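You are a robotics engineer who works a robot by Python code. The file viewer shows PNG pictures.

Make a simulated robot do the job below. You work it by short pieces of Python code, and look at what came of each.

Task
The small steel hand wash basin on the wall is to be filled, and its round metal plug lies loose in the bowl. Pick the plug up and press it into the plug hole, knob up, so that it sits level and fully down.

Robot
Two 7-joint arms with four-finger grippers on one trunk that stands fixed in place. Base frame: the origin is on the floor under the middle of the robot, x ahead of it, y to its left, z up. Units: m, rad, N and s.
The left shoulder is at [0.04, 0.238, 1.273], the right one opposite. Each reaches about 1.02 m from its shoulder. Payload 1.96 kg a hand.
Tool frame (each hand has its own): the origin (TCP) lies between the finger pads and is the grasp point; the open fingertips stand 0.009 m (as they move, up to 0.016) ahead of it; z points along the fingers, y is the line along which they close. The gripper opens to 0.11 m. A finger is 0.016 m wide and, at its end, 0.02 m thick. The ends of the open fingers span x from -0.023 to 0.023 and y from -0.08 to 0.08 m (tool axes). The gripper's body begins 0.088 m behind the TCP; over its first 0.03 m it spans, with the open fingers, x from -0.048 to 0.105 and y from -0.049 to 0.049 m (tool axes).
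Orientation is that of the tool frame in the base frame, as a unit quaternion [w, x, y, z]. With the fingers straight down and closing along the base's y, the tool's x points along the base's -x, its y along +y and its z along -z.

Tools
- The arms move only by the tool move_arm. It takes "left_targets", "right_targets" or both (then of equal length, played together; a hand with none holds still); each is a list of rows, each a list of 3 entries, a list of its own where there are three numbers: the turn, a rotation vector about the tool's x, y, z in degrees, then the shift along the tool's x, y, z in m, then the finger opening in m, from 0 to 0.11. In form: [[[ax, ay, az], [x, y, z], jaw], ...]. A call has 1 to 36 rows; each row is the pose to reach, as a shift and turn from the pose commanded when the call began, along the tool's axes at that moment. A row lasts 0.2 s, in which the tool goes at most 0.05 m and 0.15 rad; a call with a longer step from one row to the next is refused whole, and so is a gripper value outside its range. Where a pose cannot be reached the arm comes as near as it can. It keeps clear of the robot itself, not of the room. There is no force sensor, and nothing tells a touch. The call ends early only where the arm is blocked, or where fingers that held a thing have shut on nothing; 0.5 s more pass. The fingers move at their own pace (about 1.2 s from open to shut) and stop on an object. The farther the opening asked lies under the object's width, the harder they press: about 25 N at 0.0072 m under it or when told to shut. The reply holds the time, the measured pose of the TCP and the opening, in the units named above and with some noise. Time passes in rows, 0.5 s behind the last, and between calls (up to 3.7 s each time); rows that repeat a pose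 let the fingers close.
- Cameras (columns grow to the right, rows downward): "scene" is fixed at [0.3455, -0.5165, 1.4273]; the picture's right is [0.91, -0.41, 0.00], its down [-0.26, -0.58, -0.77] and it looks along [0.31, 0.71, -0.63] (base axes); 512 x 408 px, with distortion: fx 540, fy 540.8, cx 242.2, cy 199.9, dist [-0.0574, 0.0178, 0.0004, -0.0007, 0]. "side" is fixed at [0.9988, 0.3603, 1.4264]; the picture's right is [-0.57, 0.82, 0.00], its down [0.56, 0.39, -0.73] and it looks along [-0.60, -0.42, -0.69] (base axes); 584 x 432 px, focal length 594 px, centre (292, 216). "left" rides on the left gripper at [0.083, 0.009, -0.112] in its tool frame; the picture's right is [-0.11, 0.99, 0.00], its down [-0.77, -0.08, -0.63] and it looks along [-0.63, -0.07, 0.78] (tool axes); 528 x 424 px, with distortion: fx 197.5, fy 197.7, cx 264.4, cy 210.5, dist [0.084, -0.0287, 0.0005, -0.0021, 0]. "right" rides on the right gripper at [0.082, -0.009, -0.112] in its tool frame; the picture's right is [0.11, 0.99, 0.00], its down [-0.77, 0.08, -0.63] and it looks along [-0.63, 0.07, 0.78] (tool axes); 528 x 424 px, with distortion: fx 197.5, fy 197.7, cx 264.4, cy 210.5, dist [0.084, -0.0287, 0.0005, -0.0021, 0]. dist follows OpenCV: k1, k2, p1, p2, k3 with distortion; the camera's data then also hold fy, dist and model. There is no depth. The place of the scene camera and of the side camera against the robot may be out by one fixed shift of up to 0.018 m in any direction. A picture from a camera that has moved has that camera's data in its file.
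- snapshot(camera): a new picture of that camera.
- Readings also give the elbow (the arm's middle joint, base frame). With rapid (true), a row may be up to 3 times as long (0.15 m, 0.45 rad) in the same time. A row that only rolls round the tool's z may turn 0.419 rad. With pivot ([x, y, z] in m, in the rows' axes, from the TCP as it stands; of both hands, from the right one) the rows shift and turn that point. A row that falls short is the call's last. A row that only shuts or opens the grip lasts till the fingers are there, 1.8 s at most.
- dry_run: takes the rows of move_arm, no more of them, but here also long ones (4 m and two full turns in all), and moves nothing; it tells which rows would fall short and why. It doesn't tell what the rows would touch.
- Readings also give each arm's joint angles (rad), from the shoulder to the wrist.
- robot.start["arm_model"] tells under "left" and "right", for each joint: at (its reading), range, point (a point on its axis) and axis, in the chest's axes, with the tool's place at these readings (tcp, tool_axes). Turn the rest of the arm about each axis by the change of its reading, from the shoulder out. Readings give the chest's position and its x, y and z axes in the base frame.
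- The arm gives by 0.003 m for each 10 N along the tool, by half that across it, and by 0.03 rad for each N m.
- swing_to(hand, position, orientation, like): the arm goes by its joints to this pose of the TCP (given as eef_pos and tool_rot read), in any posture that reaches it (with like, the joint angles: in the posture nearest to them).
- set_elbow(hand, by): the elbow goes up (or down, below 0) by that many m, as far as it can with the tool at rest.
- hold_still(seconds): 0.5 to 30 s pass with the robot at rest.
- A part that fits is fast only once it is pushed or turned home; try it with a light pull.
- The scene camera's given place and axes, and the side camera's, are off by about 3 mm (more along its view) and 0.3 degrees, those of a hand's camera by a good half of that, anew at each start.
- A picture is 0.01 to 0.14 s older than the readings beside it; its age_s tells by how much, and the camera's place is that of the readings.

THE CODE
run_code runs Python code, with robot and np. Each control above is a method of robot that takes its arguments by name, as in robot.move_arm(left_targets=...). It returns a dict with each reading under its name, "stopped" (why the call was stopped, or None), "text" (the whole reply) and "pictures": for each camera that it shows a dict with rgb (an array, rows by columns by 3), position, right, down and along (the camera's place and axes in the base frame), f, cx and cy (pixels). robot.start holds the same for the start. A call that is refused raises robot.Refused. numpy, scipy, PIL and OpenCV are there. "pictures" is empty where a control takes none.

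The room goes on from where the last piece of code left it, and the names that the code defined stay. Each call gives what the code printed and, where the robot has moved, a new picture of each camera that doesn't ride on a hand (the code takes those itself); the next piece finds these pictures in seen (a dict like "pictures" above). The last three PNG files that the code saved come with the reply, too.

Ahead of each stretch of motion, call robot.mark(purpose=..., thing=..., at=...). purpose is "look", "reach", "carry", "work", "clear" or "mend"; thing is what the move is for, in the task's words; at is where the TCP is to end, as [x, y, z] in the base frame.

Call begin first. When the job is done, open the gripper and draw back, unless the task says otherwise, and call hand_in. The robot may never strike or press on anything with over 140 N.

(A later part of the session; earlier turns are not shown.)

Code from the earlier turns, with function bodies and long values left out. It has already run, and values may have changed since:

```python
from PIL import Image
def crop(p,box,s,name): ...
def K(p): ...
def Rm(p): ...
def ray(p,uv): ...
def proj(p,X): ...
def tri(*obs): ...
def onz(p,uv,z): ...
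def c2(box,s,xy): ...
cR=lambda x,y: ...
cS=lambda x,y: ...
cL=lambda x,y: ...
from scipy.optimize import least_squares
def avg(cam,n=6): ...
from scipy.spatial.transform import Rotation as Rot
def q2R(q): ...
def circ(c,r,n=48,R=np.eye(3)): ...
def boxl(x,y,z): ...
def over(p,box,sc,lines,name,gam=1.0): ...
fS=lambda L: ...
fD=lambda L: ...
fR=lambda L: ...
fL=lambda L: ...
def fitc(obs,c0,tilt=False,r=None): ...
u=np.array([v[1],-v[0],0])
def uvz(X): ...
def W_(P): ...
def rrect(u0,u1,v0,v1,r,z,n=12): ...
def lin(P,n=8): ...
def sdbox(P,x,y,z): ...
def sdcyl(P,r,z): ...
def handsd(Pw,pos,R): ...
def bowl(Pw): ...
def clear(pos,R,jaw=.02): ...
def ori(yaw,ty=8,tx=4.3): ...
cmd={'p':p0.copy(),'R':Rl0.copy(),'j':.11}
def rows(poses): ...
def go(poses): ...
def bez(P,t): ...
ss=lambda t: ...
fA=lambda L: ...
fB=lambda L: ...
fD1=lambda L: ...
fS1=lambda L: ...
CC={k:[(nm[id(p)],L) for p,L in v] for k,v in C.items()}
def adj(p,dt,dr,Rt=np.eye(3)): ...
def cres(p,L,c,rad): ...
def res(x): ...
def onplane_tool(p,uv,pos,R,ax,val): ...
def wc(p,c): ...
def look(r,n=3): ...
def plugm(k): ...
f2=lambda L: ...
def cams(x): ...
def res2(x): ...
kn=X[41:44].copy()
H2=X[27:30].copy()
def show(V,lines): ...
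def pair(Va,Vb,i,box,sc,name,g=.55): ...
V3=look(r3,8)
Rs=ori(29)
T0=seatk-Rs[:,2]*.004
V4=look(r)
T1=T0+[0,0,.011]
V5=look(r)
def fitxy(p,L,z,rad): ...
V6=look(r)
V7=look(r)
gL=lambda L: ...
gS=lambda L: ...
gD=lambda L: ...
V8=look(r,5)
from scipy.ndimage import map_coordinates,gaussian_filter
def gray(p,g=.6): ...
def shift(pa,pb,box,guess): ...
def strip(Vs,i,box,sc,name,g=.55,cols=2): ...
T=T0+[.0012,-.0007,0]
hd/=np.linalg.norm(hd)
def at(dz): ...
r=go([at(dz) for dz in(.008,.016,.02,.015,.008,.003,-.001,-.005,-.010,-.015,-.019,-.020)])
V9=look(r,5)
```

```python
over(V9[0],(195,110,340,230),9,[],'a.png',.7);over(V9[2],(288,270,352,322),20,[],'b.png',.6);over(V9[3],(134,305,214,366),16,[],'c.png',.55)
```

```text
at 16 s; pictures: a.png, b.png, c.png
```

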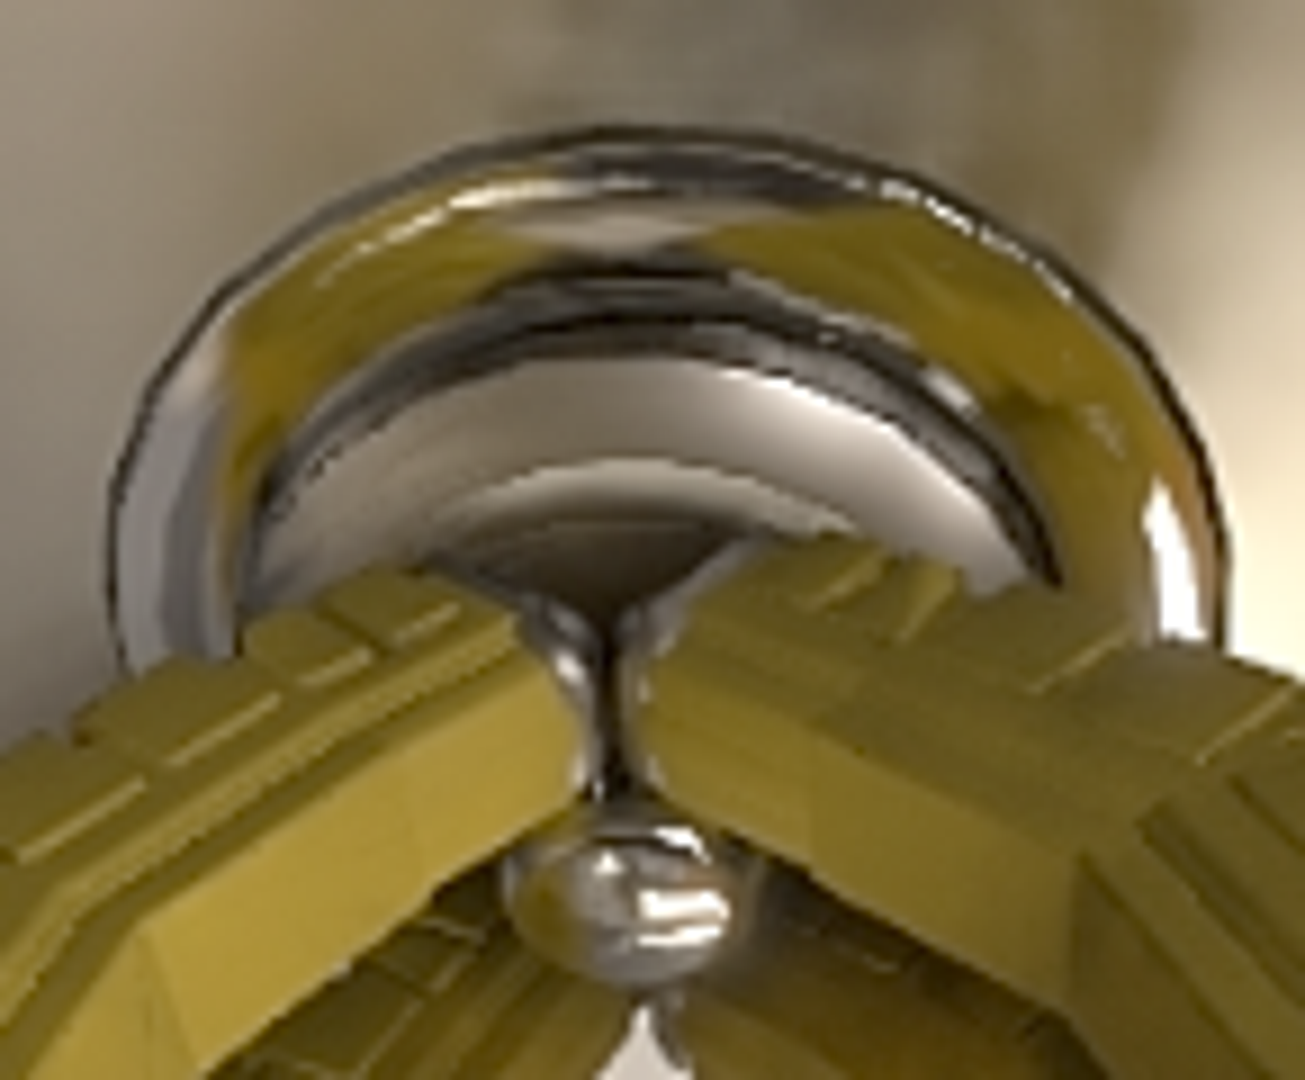

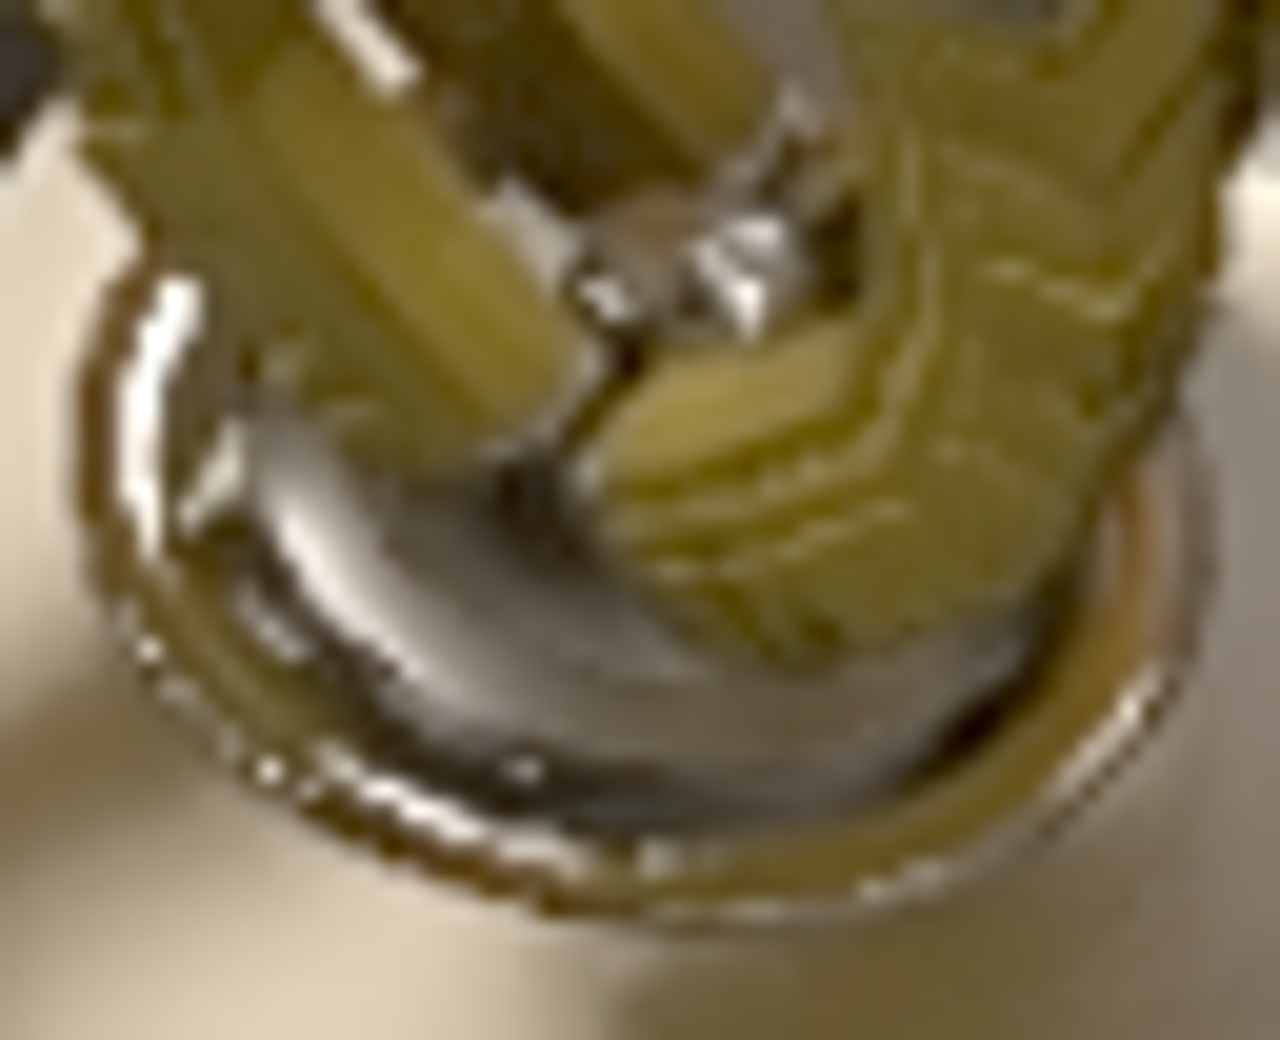

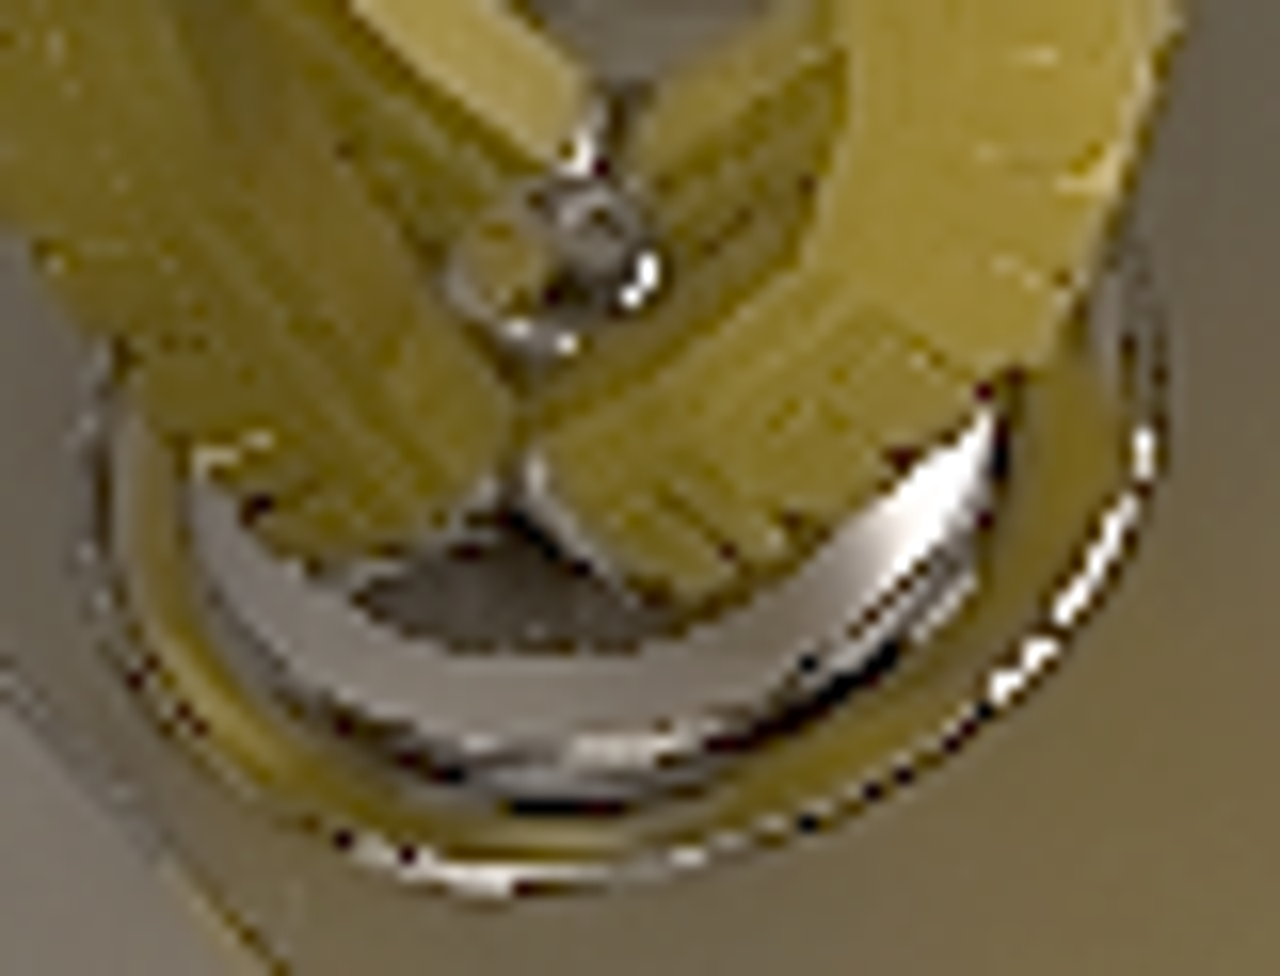

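```python
hL=lambda L:[c2((195,110),9,a) for a in L];hS=lambda L:[c2((288,270),20,a) for a in L];hD=lambda L:[c2((134,305),16,a) for a in L]
def reg(p,L):
    q=least_squares(lambda d:np.r_[cres(adj(p,d,np.zeros(3)),L,H2,.0455)/.3,d/.002],np.zeros(3),x_scale=.001);print('reg',q.x.round(4),q.fun.std().round(2));return adj(p,q.x,np.zeros(3))
L9=reg(V9[0],hL([(116,660),(104,560),(112,470),(150,380),(215,292),(320,210),(450,152),(600,124),(740,127),(880,163),(1020,235),(1135,330),(1205,440),(1230,550),(1226,645)]))
flS=CC['flange'][0][1];flD=CC['flange'][1][1]
S9=reg(V9[2],flS);D9=reg(V9[3],flD)
k9=tri((L9,hL([(632,890)])[0]),(S9,hS([(688,285)])[0]),(D9,hD([(556,277)])[0]));print('knob',k9,k9[0]-H2,'floor knob z',kn[2])
pe=[(L9,hL([(250,560),(300,480),(400,402),(520,360),(630,352),(750,365),(880,415),(980,495),(1040,578)])),
(S9,hS([(245,470),(280,580),(380,690),(520,760),(700,790),(880,770),(1010,690)])),
(D9,hD([(195,500),(225,610),(330,705),(530,762),(700,740),(850,655),(960,530),(995,420)]))]
pt=[(L9,hL([(440,515),(530,472),(630,457),(740,475),(855,528)])),(D9,hD([(270,545),(355,615),(460,652),(560,657),(700,628),(830,535),(900,460)]))]
for o in(pe,pt): print(fitc(o,H2),fitc(o,H2,True))
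def full(x):
    R=Rot.from_rotvec([x[3],x[4],0]).as_matrix();n=R[:,2];c=x[:3];o=[]
    for obs,dz,rad in[(pe,0,x[5]),(pt,x[7],x[6])]:
        for p,L in obs:
            for uv in L:
                a,b=ray(p,uv);cc=c+n*dz;Xp=a+b*((cc-a)@n)/(b@n);o.append((np.linalg.norm(Xp-cc)-rad)/.0003)
    o+=list((c+n*(x[7]+.0145)-k9[0])/.0004);o+=[(x[5]-.0337)/.0003,(x[6]-.0269)/.0003,(x[7]-.003)/.001]
    return o
q=least_squares(full,[*H2[:2],.756,0,0,.0337,.0269,.003],x_scale=.001);print((q.x[:3]-H2).round(4),np.degrees(q.x[3:5]),q.x[5:],np.sqrt(np.diag(np.linalg.inv(q.jac.T@q.jac))).round(4))
```

```text
reg [-0.0008  0.0001 -0.0016] 0.6
reg [ 0.0006  0.0002 -0.0003] 0.81
reg [ 0.0001 -0.0004 -0.0001] 1.36
knob (array([ 0.704, -0.048,  0.775]), [0.0007, 0.0002, 0.0009]) [ 0.00240911 -0.00066422  0.02278686] floor knob z 0.7736725308998339
(array([ 0.7041, -0.0482,  0.7543,  0.0335]), 0.0005) (array([ 0.7044, -0.0477,  0.7546,  0.0337, -0.0116, -0.0326]), 0.0005)
(array([ 0.704 , -0.0483,  0.7627,  0.0291]), 0.0005) (array([ 0.7059, -0.0466,  0.7598,  0.0277, -0.113 , -0.113 ]), 0.0004)
[ 0.0031 -0.0001  0.0026] [ 2.40001706 -1.83024041] [0.03382943 0.02770382 0.0053683 ] [0.0002 0.0002 0.0002 0.0107 0.011  0.0001 0.0002 0.0004]
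at 16 s; pictures: none, as the robot has not moved
```

```python
Tn=T0+[-.0013,-.0002,0]
robot.mark(purpose='work',thing='plug into the plug hole',at=(Tn-[0,0,.003]).tolist())
r=go([at(-.013),at(-.006),(T+[-.0005,0,-.002],Rs,0.),(Tn+[0,0,-.0015],Rs,0.),(Tn+[0,0,-.002],Rs,0.),(Tn+[0,0,-.004],Rs,0.)])
V10=look(r,5);r10=r
pair(V6,V10,0,(195,105,340,240),6,'a.png',.7)
pair(V6,V10,2,(288,265,352,322),13,'b.png')
pair(V6,V10,3,(134,300,214,366),11,'c.png')
```

```text
stopped None pos [0.7012, -0.0489, 0.7753] err [ 0.0015 -0.0014  0.0017] rot err [-0.05  0.1   0.04] grip 0.0037
left [ 0.6079 -0.0798  0.8742] [0. 0. 0.]
right [ 0.6031 -0.3125  1.1353] [0. 0. 0.]
scene [ 0.3455 -0.5165  1.4273] [0. 0. 0.]
side [0.9988 0.3603 1.4264] [0. 0. 0.]
at 18 s; pictures: scene, side, a.png, b.png, c.png
```

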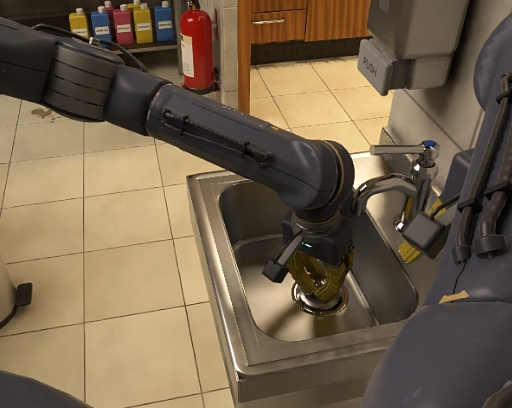

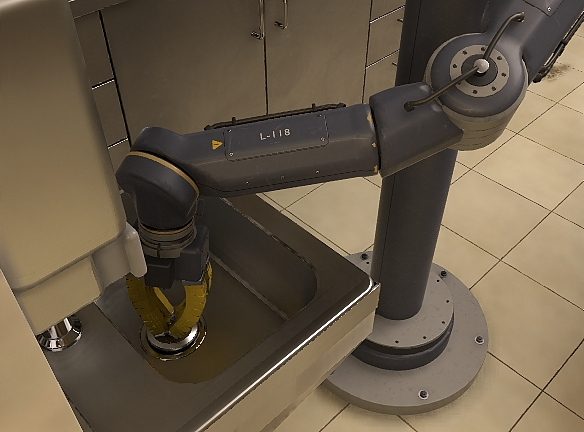

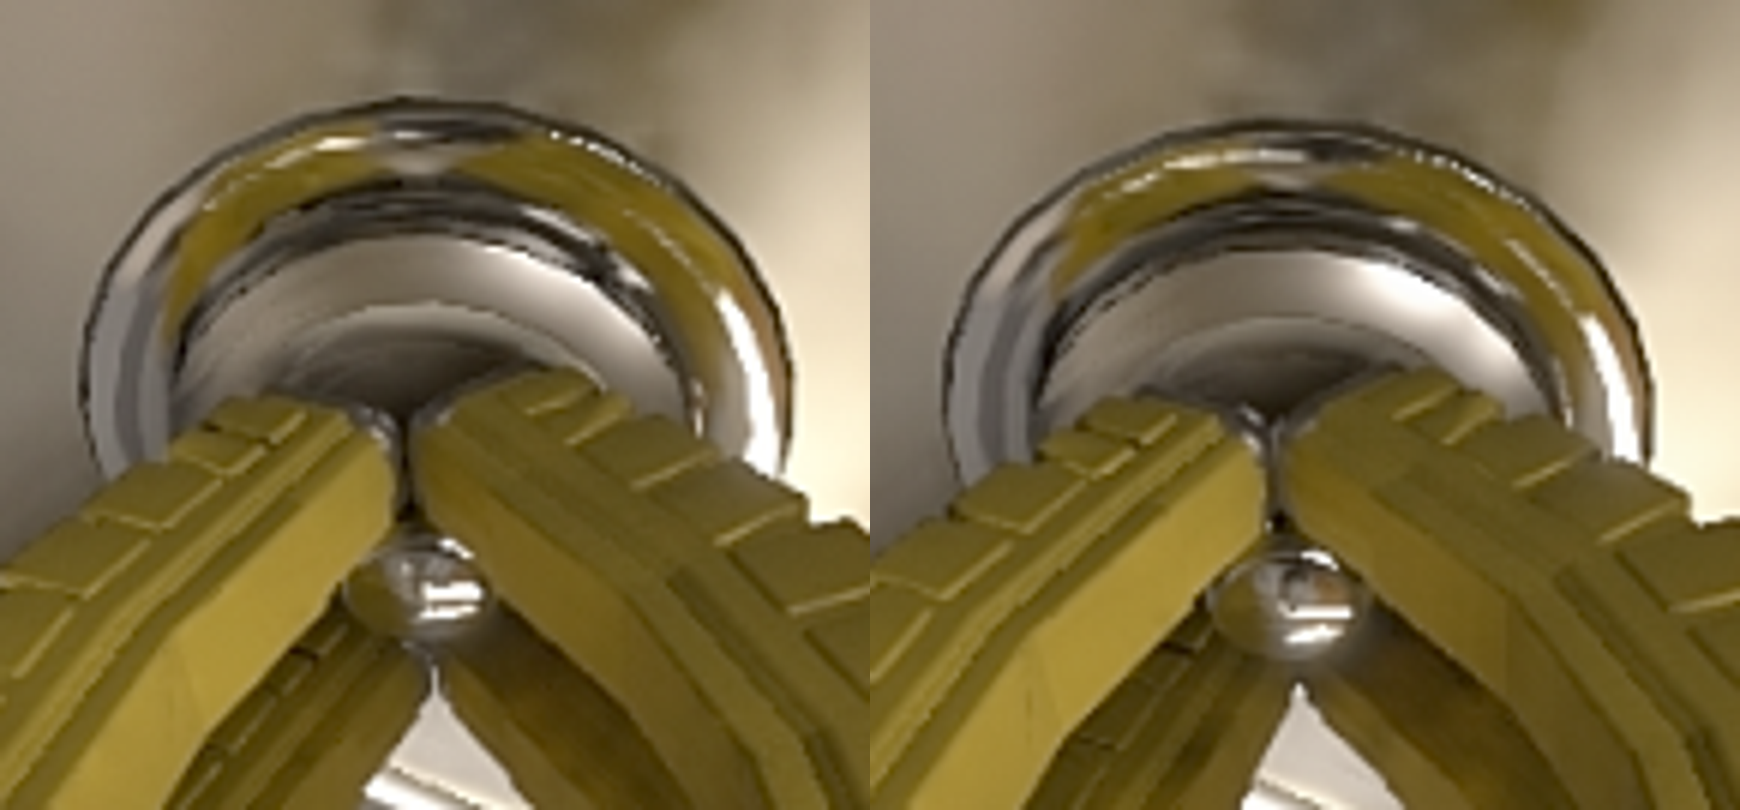

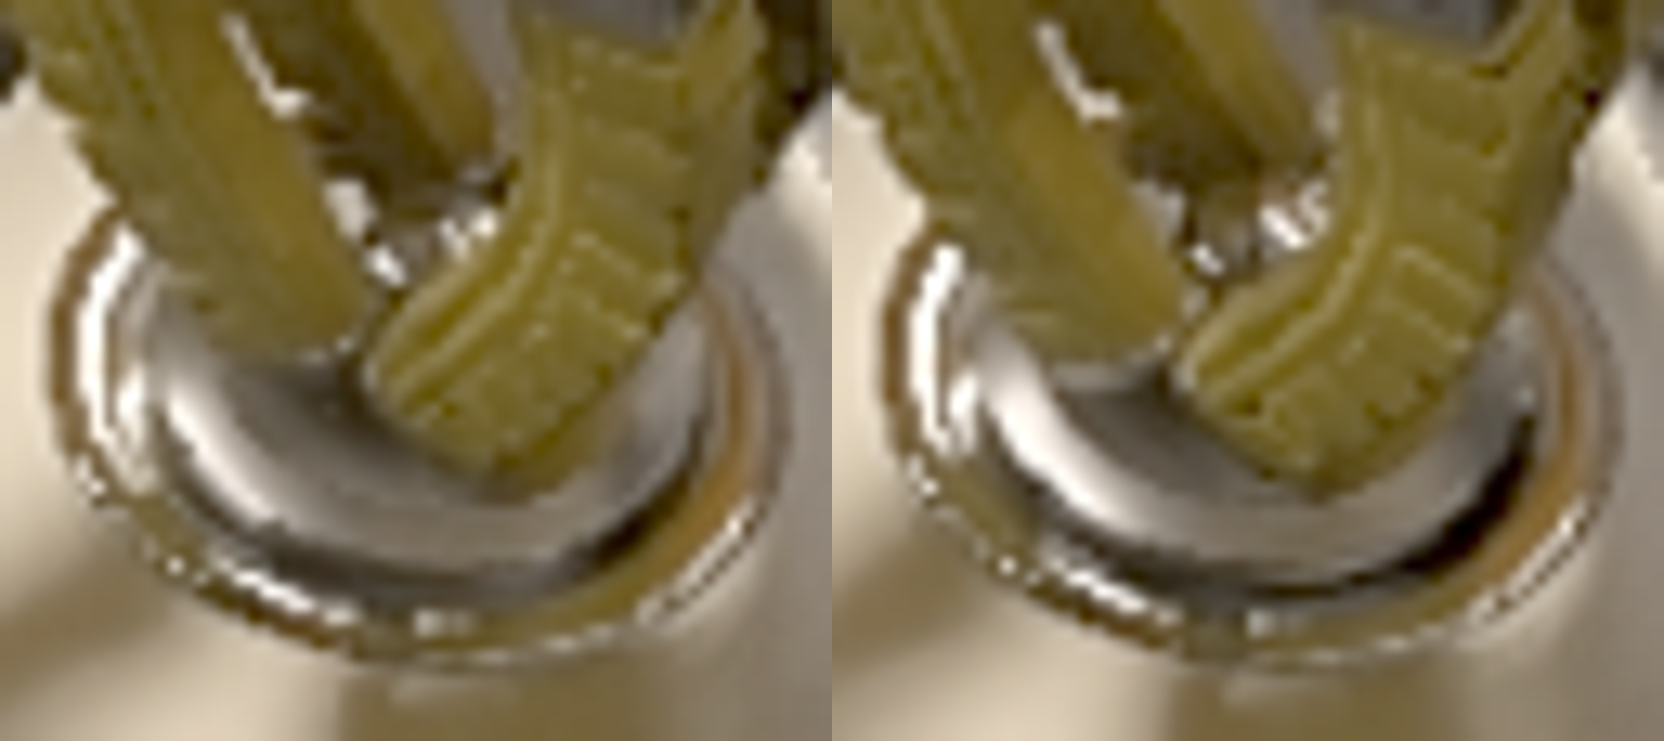

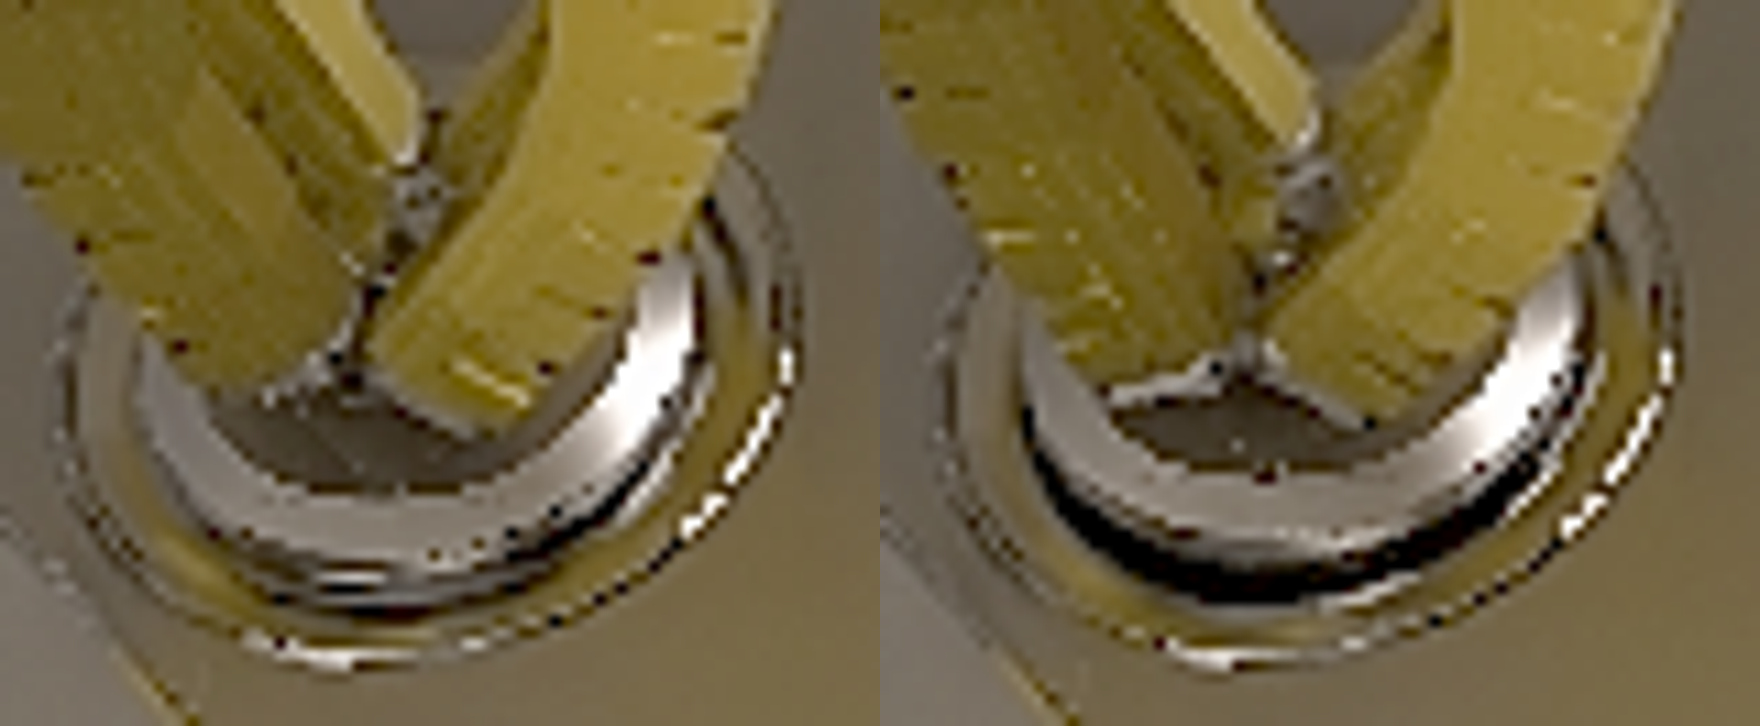

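```python
strip([V3,V4,V5,V6,V7,V8,V9,V10],0,(212,130,322,185),8,'a.png',.9)
strip([V5,V6,V7,V8,V9,V10],3,(138,305,210,362),8,'b.png',.8,3)
strip([V5,V6,V7,V8,V9,V10],2,(290,270,350,318),10,'c.png',.8,3)
```

```text
at 18 s; pictures: a.png, b.png, c.png
```

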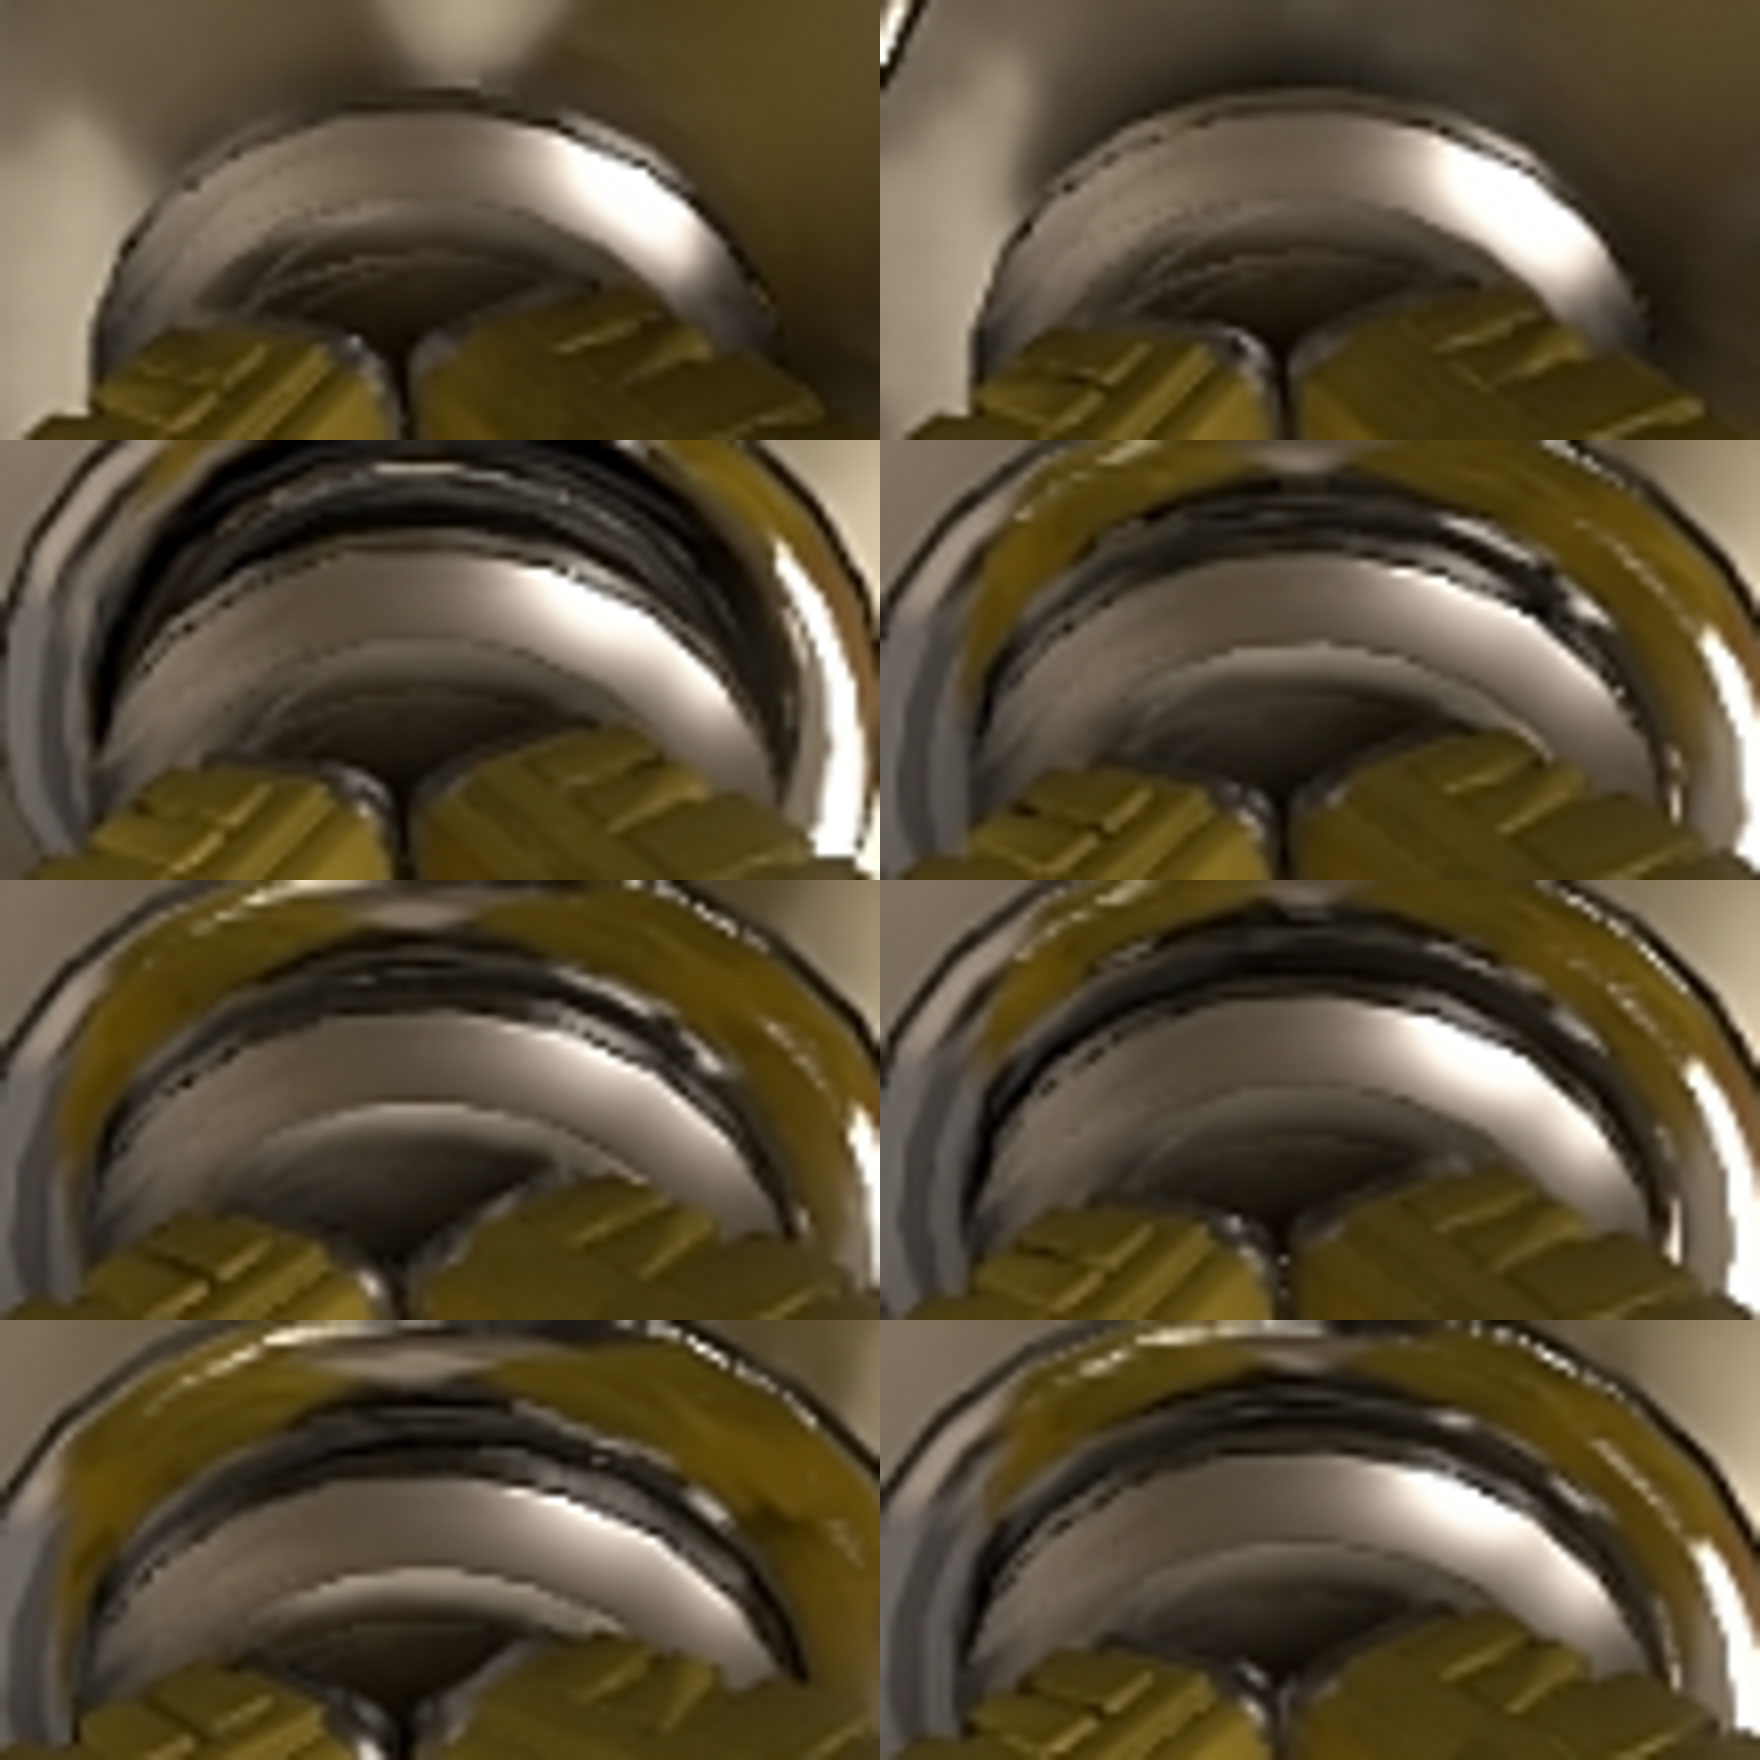

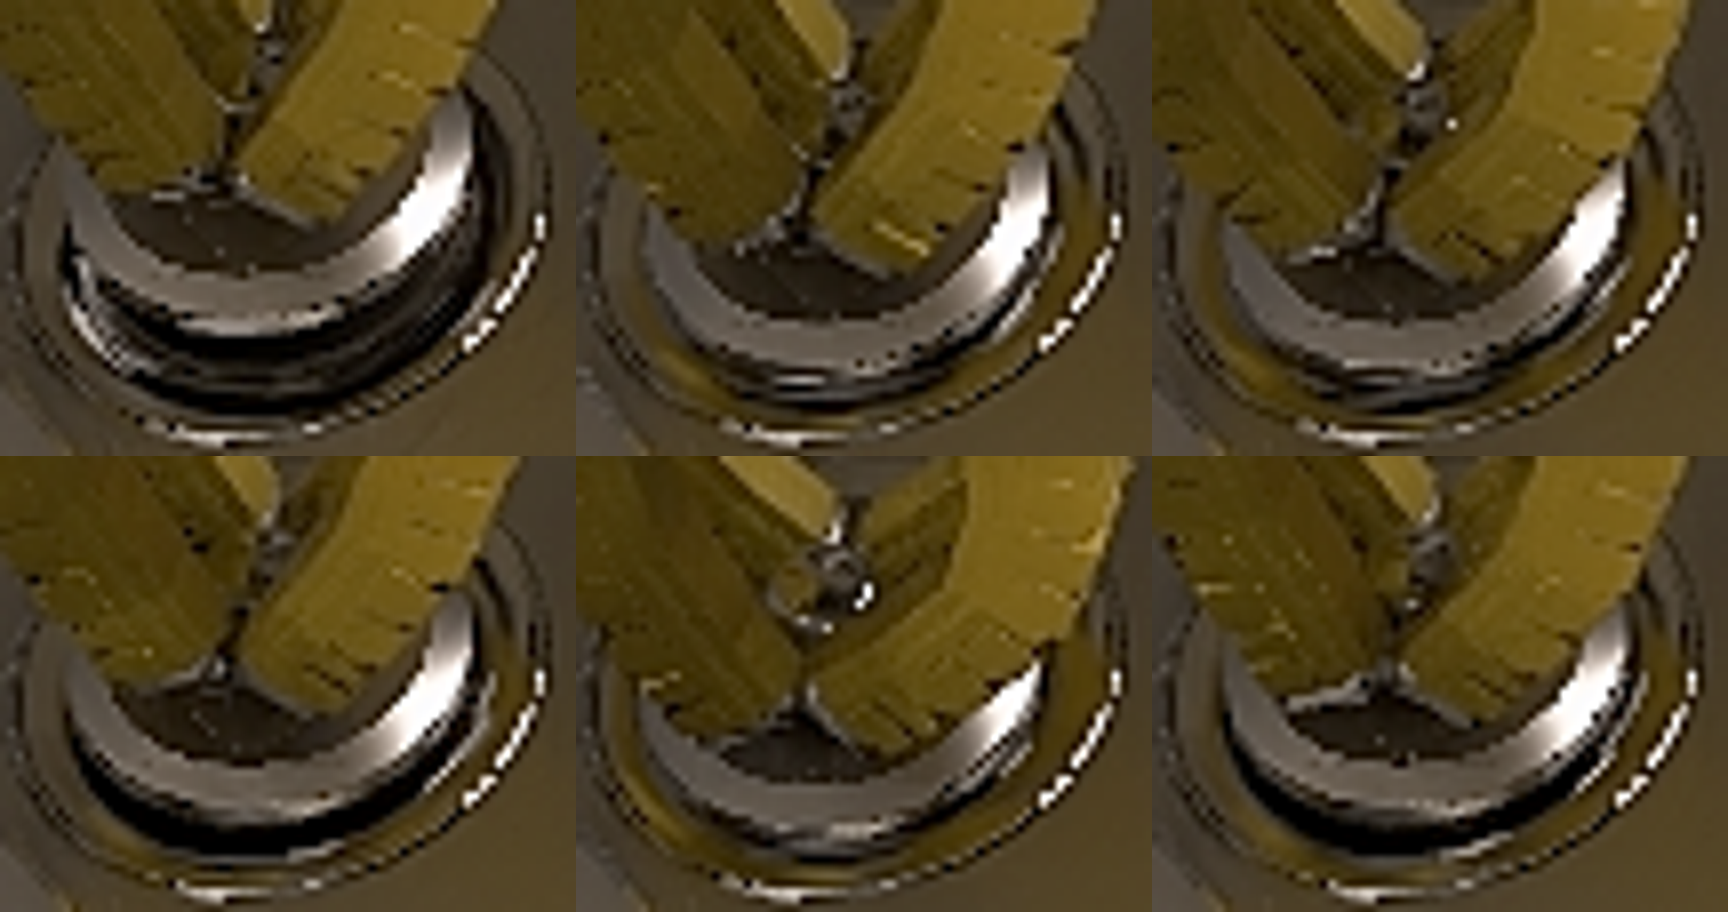

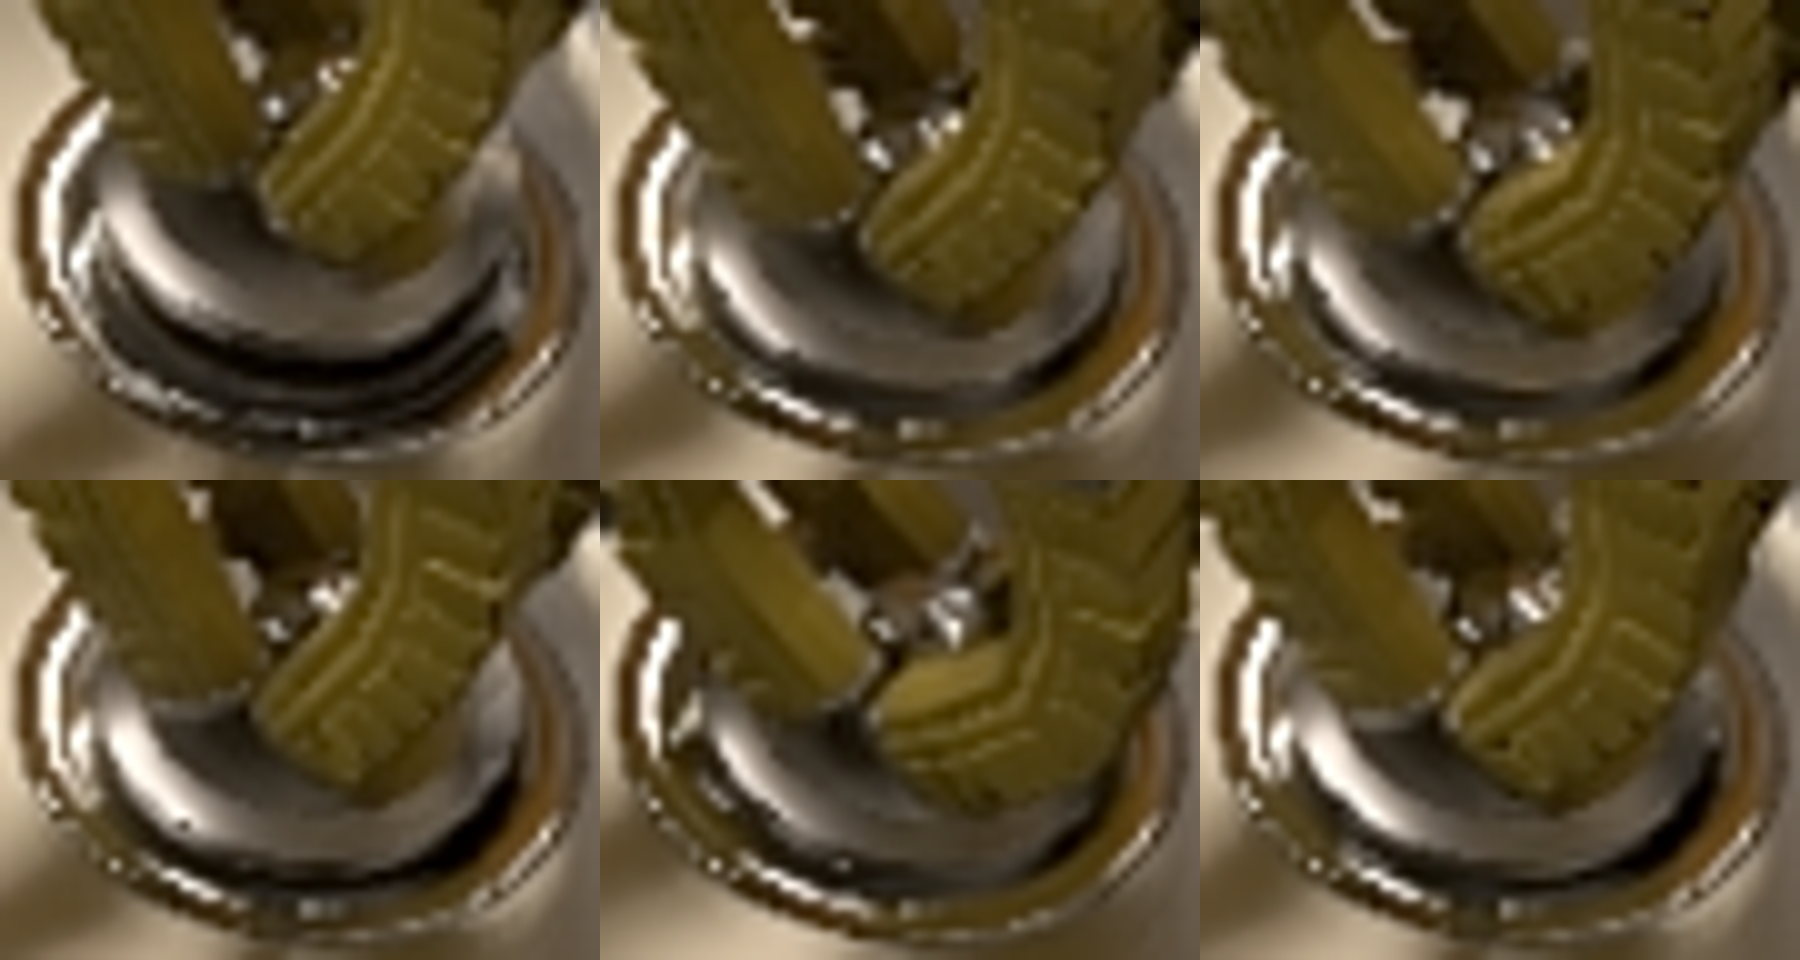

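```python
def samp(img,uv): return map_coordinates(img,[uv[:,1],uv[:,0]],order=3,output=float)
def edges(p,c,R,rad,azs,pol,w=.0018,minc=.03):
    g=gaussian_filter(gray(p,.7).astype(float),.5);rgb=p['rgb'].astype(float)
    yel=gaussian_filter(((rgb[...,2]+3)/(rgb[...,0]+3)<.48).astype(float),.7)
    out=[];rs=np.linspace(rad-w,rad+w,37)
    for a in np.radians(azs):
        uv=proj(p,np.array(c)+np.outer(rs,R@[np.cos(a),np.sin(a),0]))
        if pol!=2 and samp(yel,uv[6:24]).max()>.35: continue
        I=samp(g,uv);d=np.gradient(I)*np.sign(pol)/np.linalg.norm(uv[1]-uv[0]);i=d.argmax()
        if 0<i<36 and d[i]>minc: out.append(uv[i])
    return out
def regauto(p):
    q=p
    for w in(.004,.0015):
        L=edges(q,H2,np.eye(3),.0455,np.arange(125,275,4),2,w)
        sol=least_squares(lambda d:np.r_[cres(adj(p,d,np.zeros(3)),L,H2,.0455)/.3,d/.0015],np.zeros(3),x_scale=.001,loss='cauchy');q=adj(p,sol.x,np.zeros(3))
    return q
def pose(V,x0,vis=None):
    cs=[regauto(V[0]),V[1],adj(V[2],np.array([.0003,.0001,-.0001]),np.zeros(3)),adj(V[3],np.array([.0001,-.0003,0]),np.zeros(3))]
    spec=[(0,0,np.arange(130,275,4),-1),(2,0,np.arange(160,330,5),-1),(3,0,np.arange(-35,150,4),-1),(3,1,np.arange(-30,140,4),1)]
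    geo=[(.0333,0.),(.0270,.0028)];x=np.array(x0,float)
    for it in range(3):
        R=Rot.from_rotvec([x[3],x[4],0]).as_matrix()
        E=[edges(cs[i],x[:3]+R[:,2]*geo[k][1],R,geo[k][0],az,pol,[.0025,.0018,.0015][it],.02) for i,k,az,pol in spec]
        def f(x):
            R=Rot.from_rotvec([x[3],x[4],0]).as_matrix();n=R[:,2];o=[]
            for (i,k,az,pol),ry in zip(spec,RY):
                if not len(ry): continue
                cc=x[:3]+n*geo[k][1];a=cs[i]['position'];Xp=a+ry*(((cc-a)@n)/(ry@n))[:,None];o+=list((np.linalg.norm(Xp-cc,axis=1)-geo[k][0])/(.0002 if i==0 else .0004))
            return np.array(o)
        RY=[np.array([ray(cs[sp_[0]],uv)[1] for uv in e]) for sp_,e in zip(spec,E)]
        sol=least_squares(f,x,x_scale=[.001]*3+[.03]*2,loss='soft_l1');x=sol.x
    if vis:
        R=Rot.from_rotvec([x[3],x[4],0]).as_matrix();ls=[circ(x[:3]+R[:,2]*h,rd,48,R) for rd,h in geo]+[circ(H2,.0455)]
        over(cs[0],(195,105,340,215),8,ls,'a.png',.7);over(cs[2],(288,265,352,322),14,ls,'b.png',.6);over(cs[3],(134,300,214,366),12,ls,'c.png',.55)
    print('off mm',((x[:3]-H2)*1000).round(1),'rise toward +x,+y deg',np.degrees([-x[4],x[3]]).round(1),[len(e) for e in E],sol.fun.std().round(2))
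    return x
for n_,V,d in[('V5',V5,(-.001,0,.016)),('V6',V6,(.001,0,.004)),('V7',V7,(.001,0,.004)),('V8',V8,(0,-.001,.006)),('V9',V9,(.002,0,.004)),('V10',V10,(0,-.001,.006))]:
    print(n_,end=' ');pose(V,[*(H2+d),0,0])
```

```text
V5 off mm [ 0.3 -0.  14. ] rise toward +x,+y deg [5.8 4.5] [30, 22, 33, 6] 2.26
V6 off mm [ 1.1 -0.4  2.4] rise toward +x,+y deg [-0.9 -2.4] [34, 24, 27, 9] 1.81
V7 off mm [ 1.  -0.6  3.4] rise toward +x,+y deg [ 0.3 -0.8] [31, 23, 28, 6] 2.04
V8 off mm [ 0.3 -0.5  6. ] rise toward +x,+y deg [1.4 2.8] [29, 22, 32, 4] 1.78
V9 off mm [ 2.5 -0.8  3.8] rise toward +x,+y deg [ 1.1 -1.2] [31, 18, 23, 9] 1.35
V10 off mm [-0.6 -0.3  5.5] rise toward +x,+y deg [1. 3.] [32, 26, 28, 2] 1.97
at 18 s; pictures: none, as the robot has not moved
```

```python
T=T0+[-.0004,0,0]
def at(dz): return (T+[0,0,dz]+hd*.07*max(0,-dz-.003)-u*.1*max(0,dz-.008),Rs,0.)
robot.mark(purpose='work',thing='plug into the plug hole',at=at(-.008)[0].tolist())
r=go([at(dz) for dz in(-.007,-.011,-.015,-.018)])
V11=look(r,5);r11=r
pose(V11,[*(H2+[0,0,.004]),0,0])
pair(V7,V11,0,(195,105,340,240),6,'a.png',.7)
pair(V7,V11,2,(288,265,352,322),13,'b.png')
pair(V7,V11,3,(134,300,214,366),11,'c.png')
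```

```text
stopped None pos [0.7026, -0.0474, 0.7704] err [ 0.001  -0.0001  0.0108] rot err [-0.15  0.06 -0.07] grip 0.0078
left [ 0.6098 -0.0818  0.8678] [0. 0. 0.]
right [ 0.6018 -0.3129  1.1369] [0. 0. 0.]
scene [ 0.3455 -0.5165  1.4273] [0. 0. 0.]
side [0.9988 0.3603 1.4264] [0. 0. 0.]
off mm [ 0.  -0.8  3.9] rise toward +x,+y deg [ 0.4 -1.5] [31, 25, 27, 6] 1.85
at 19 s; pictures: scene, side, a.png, b.png, c.png
```

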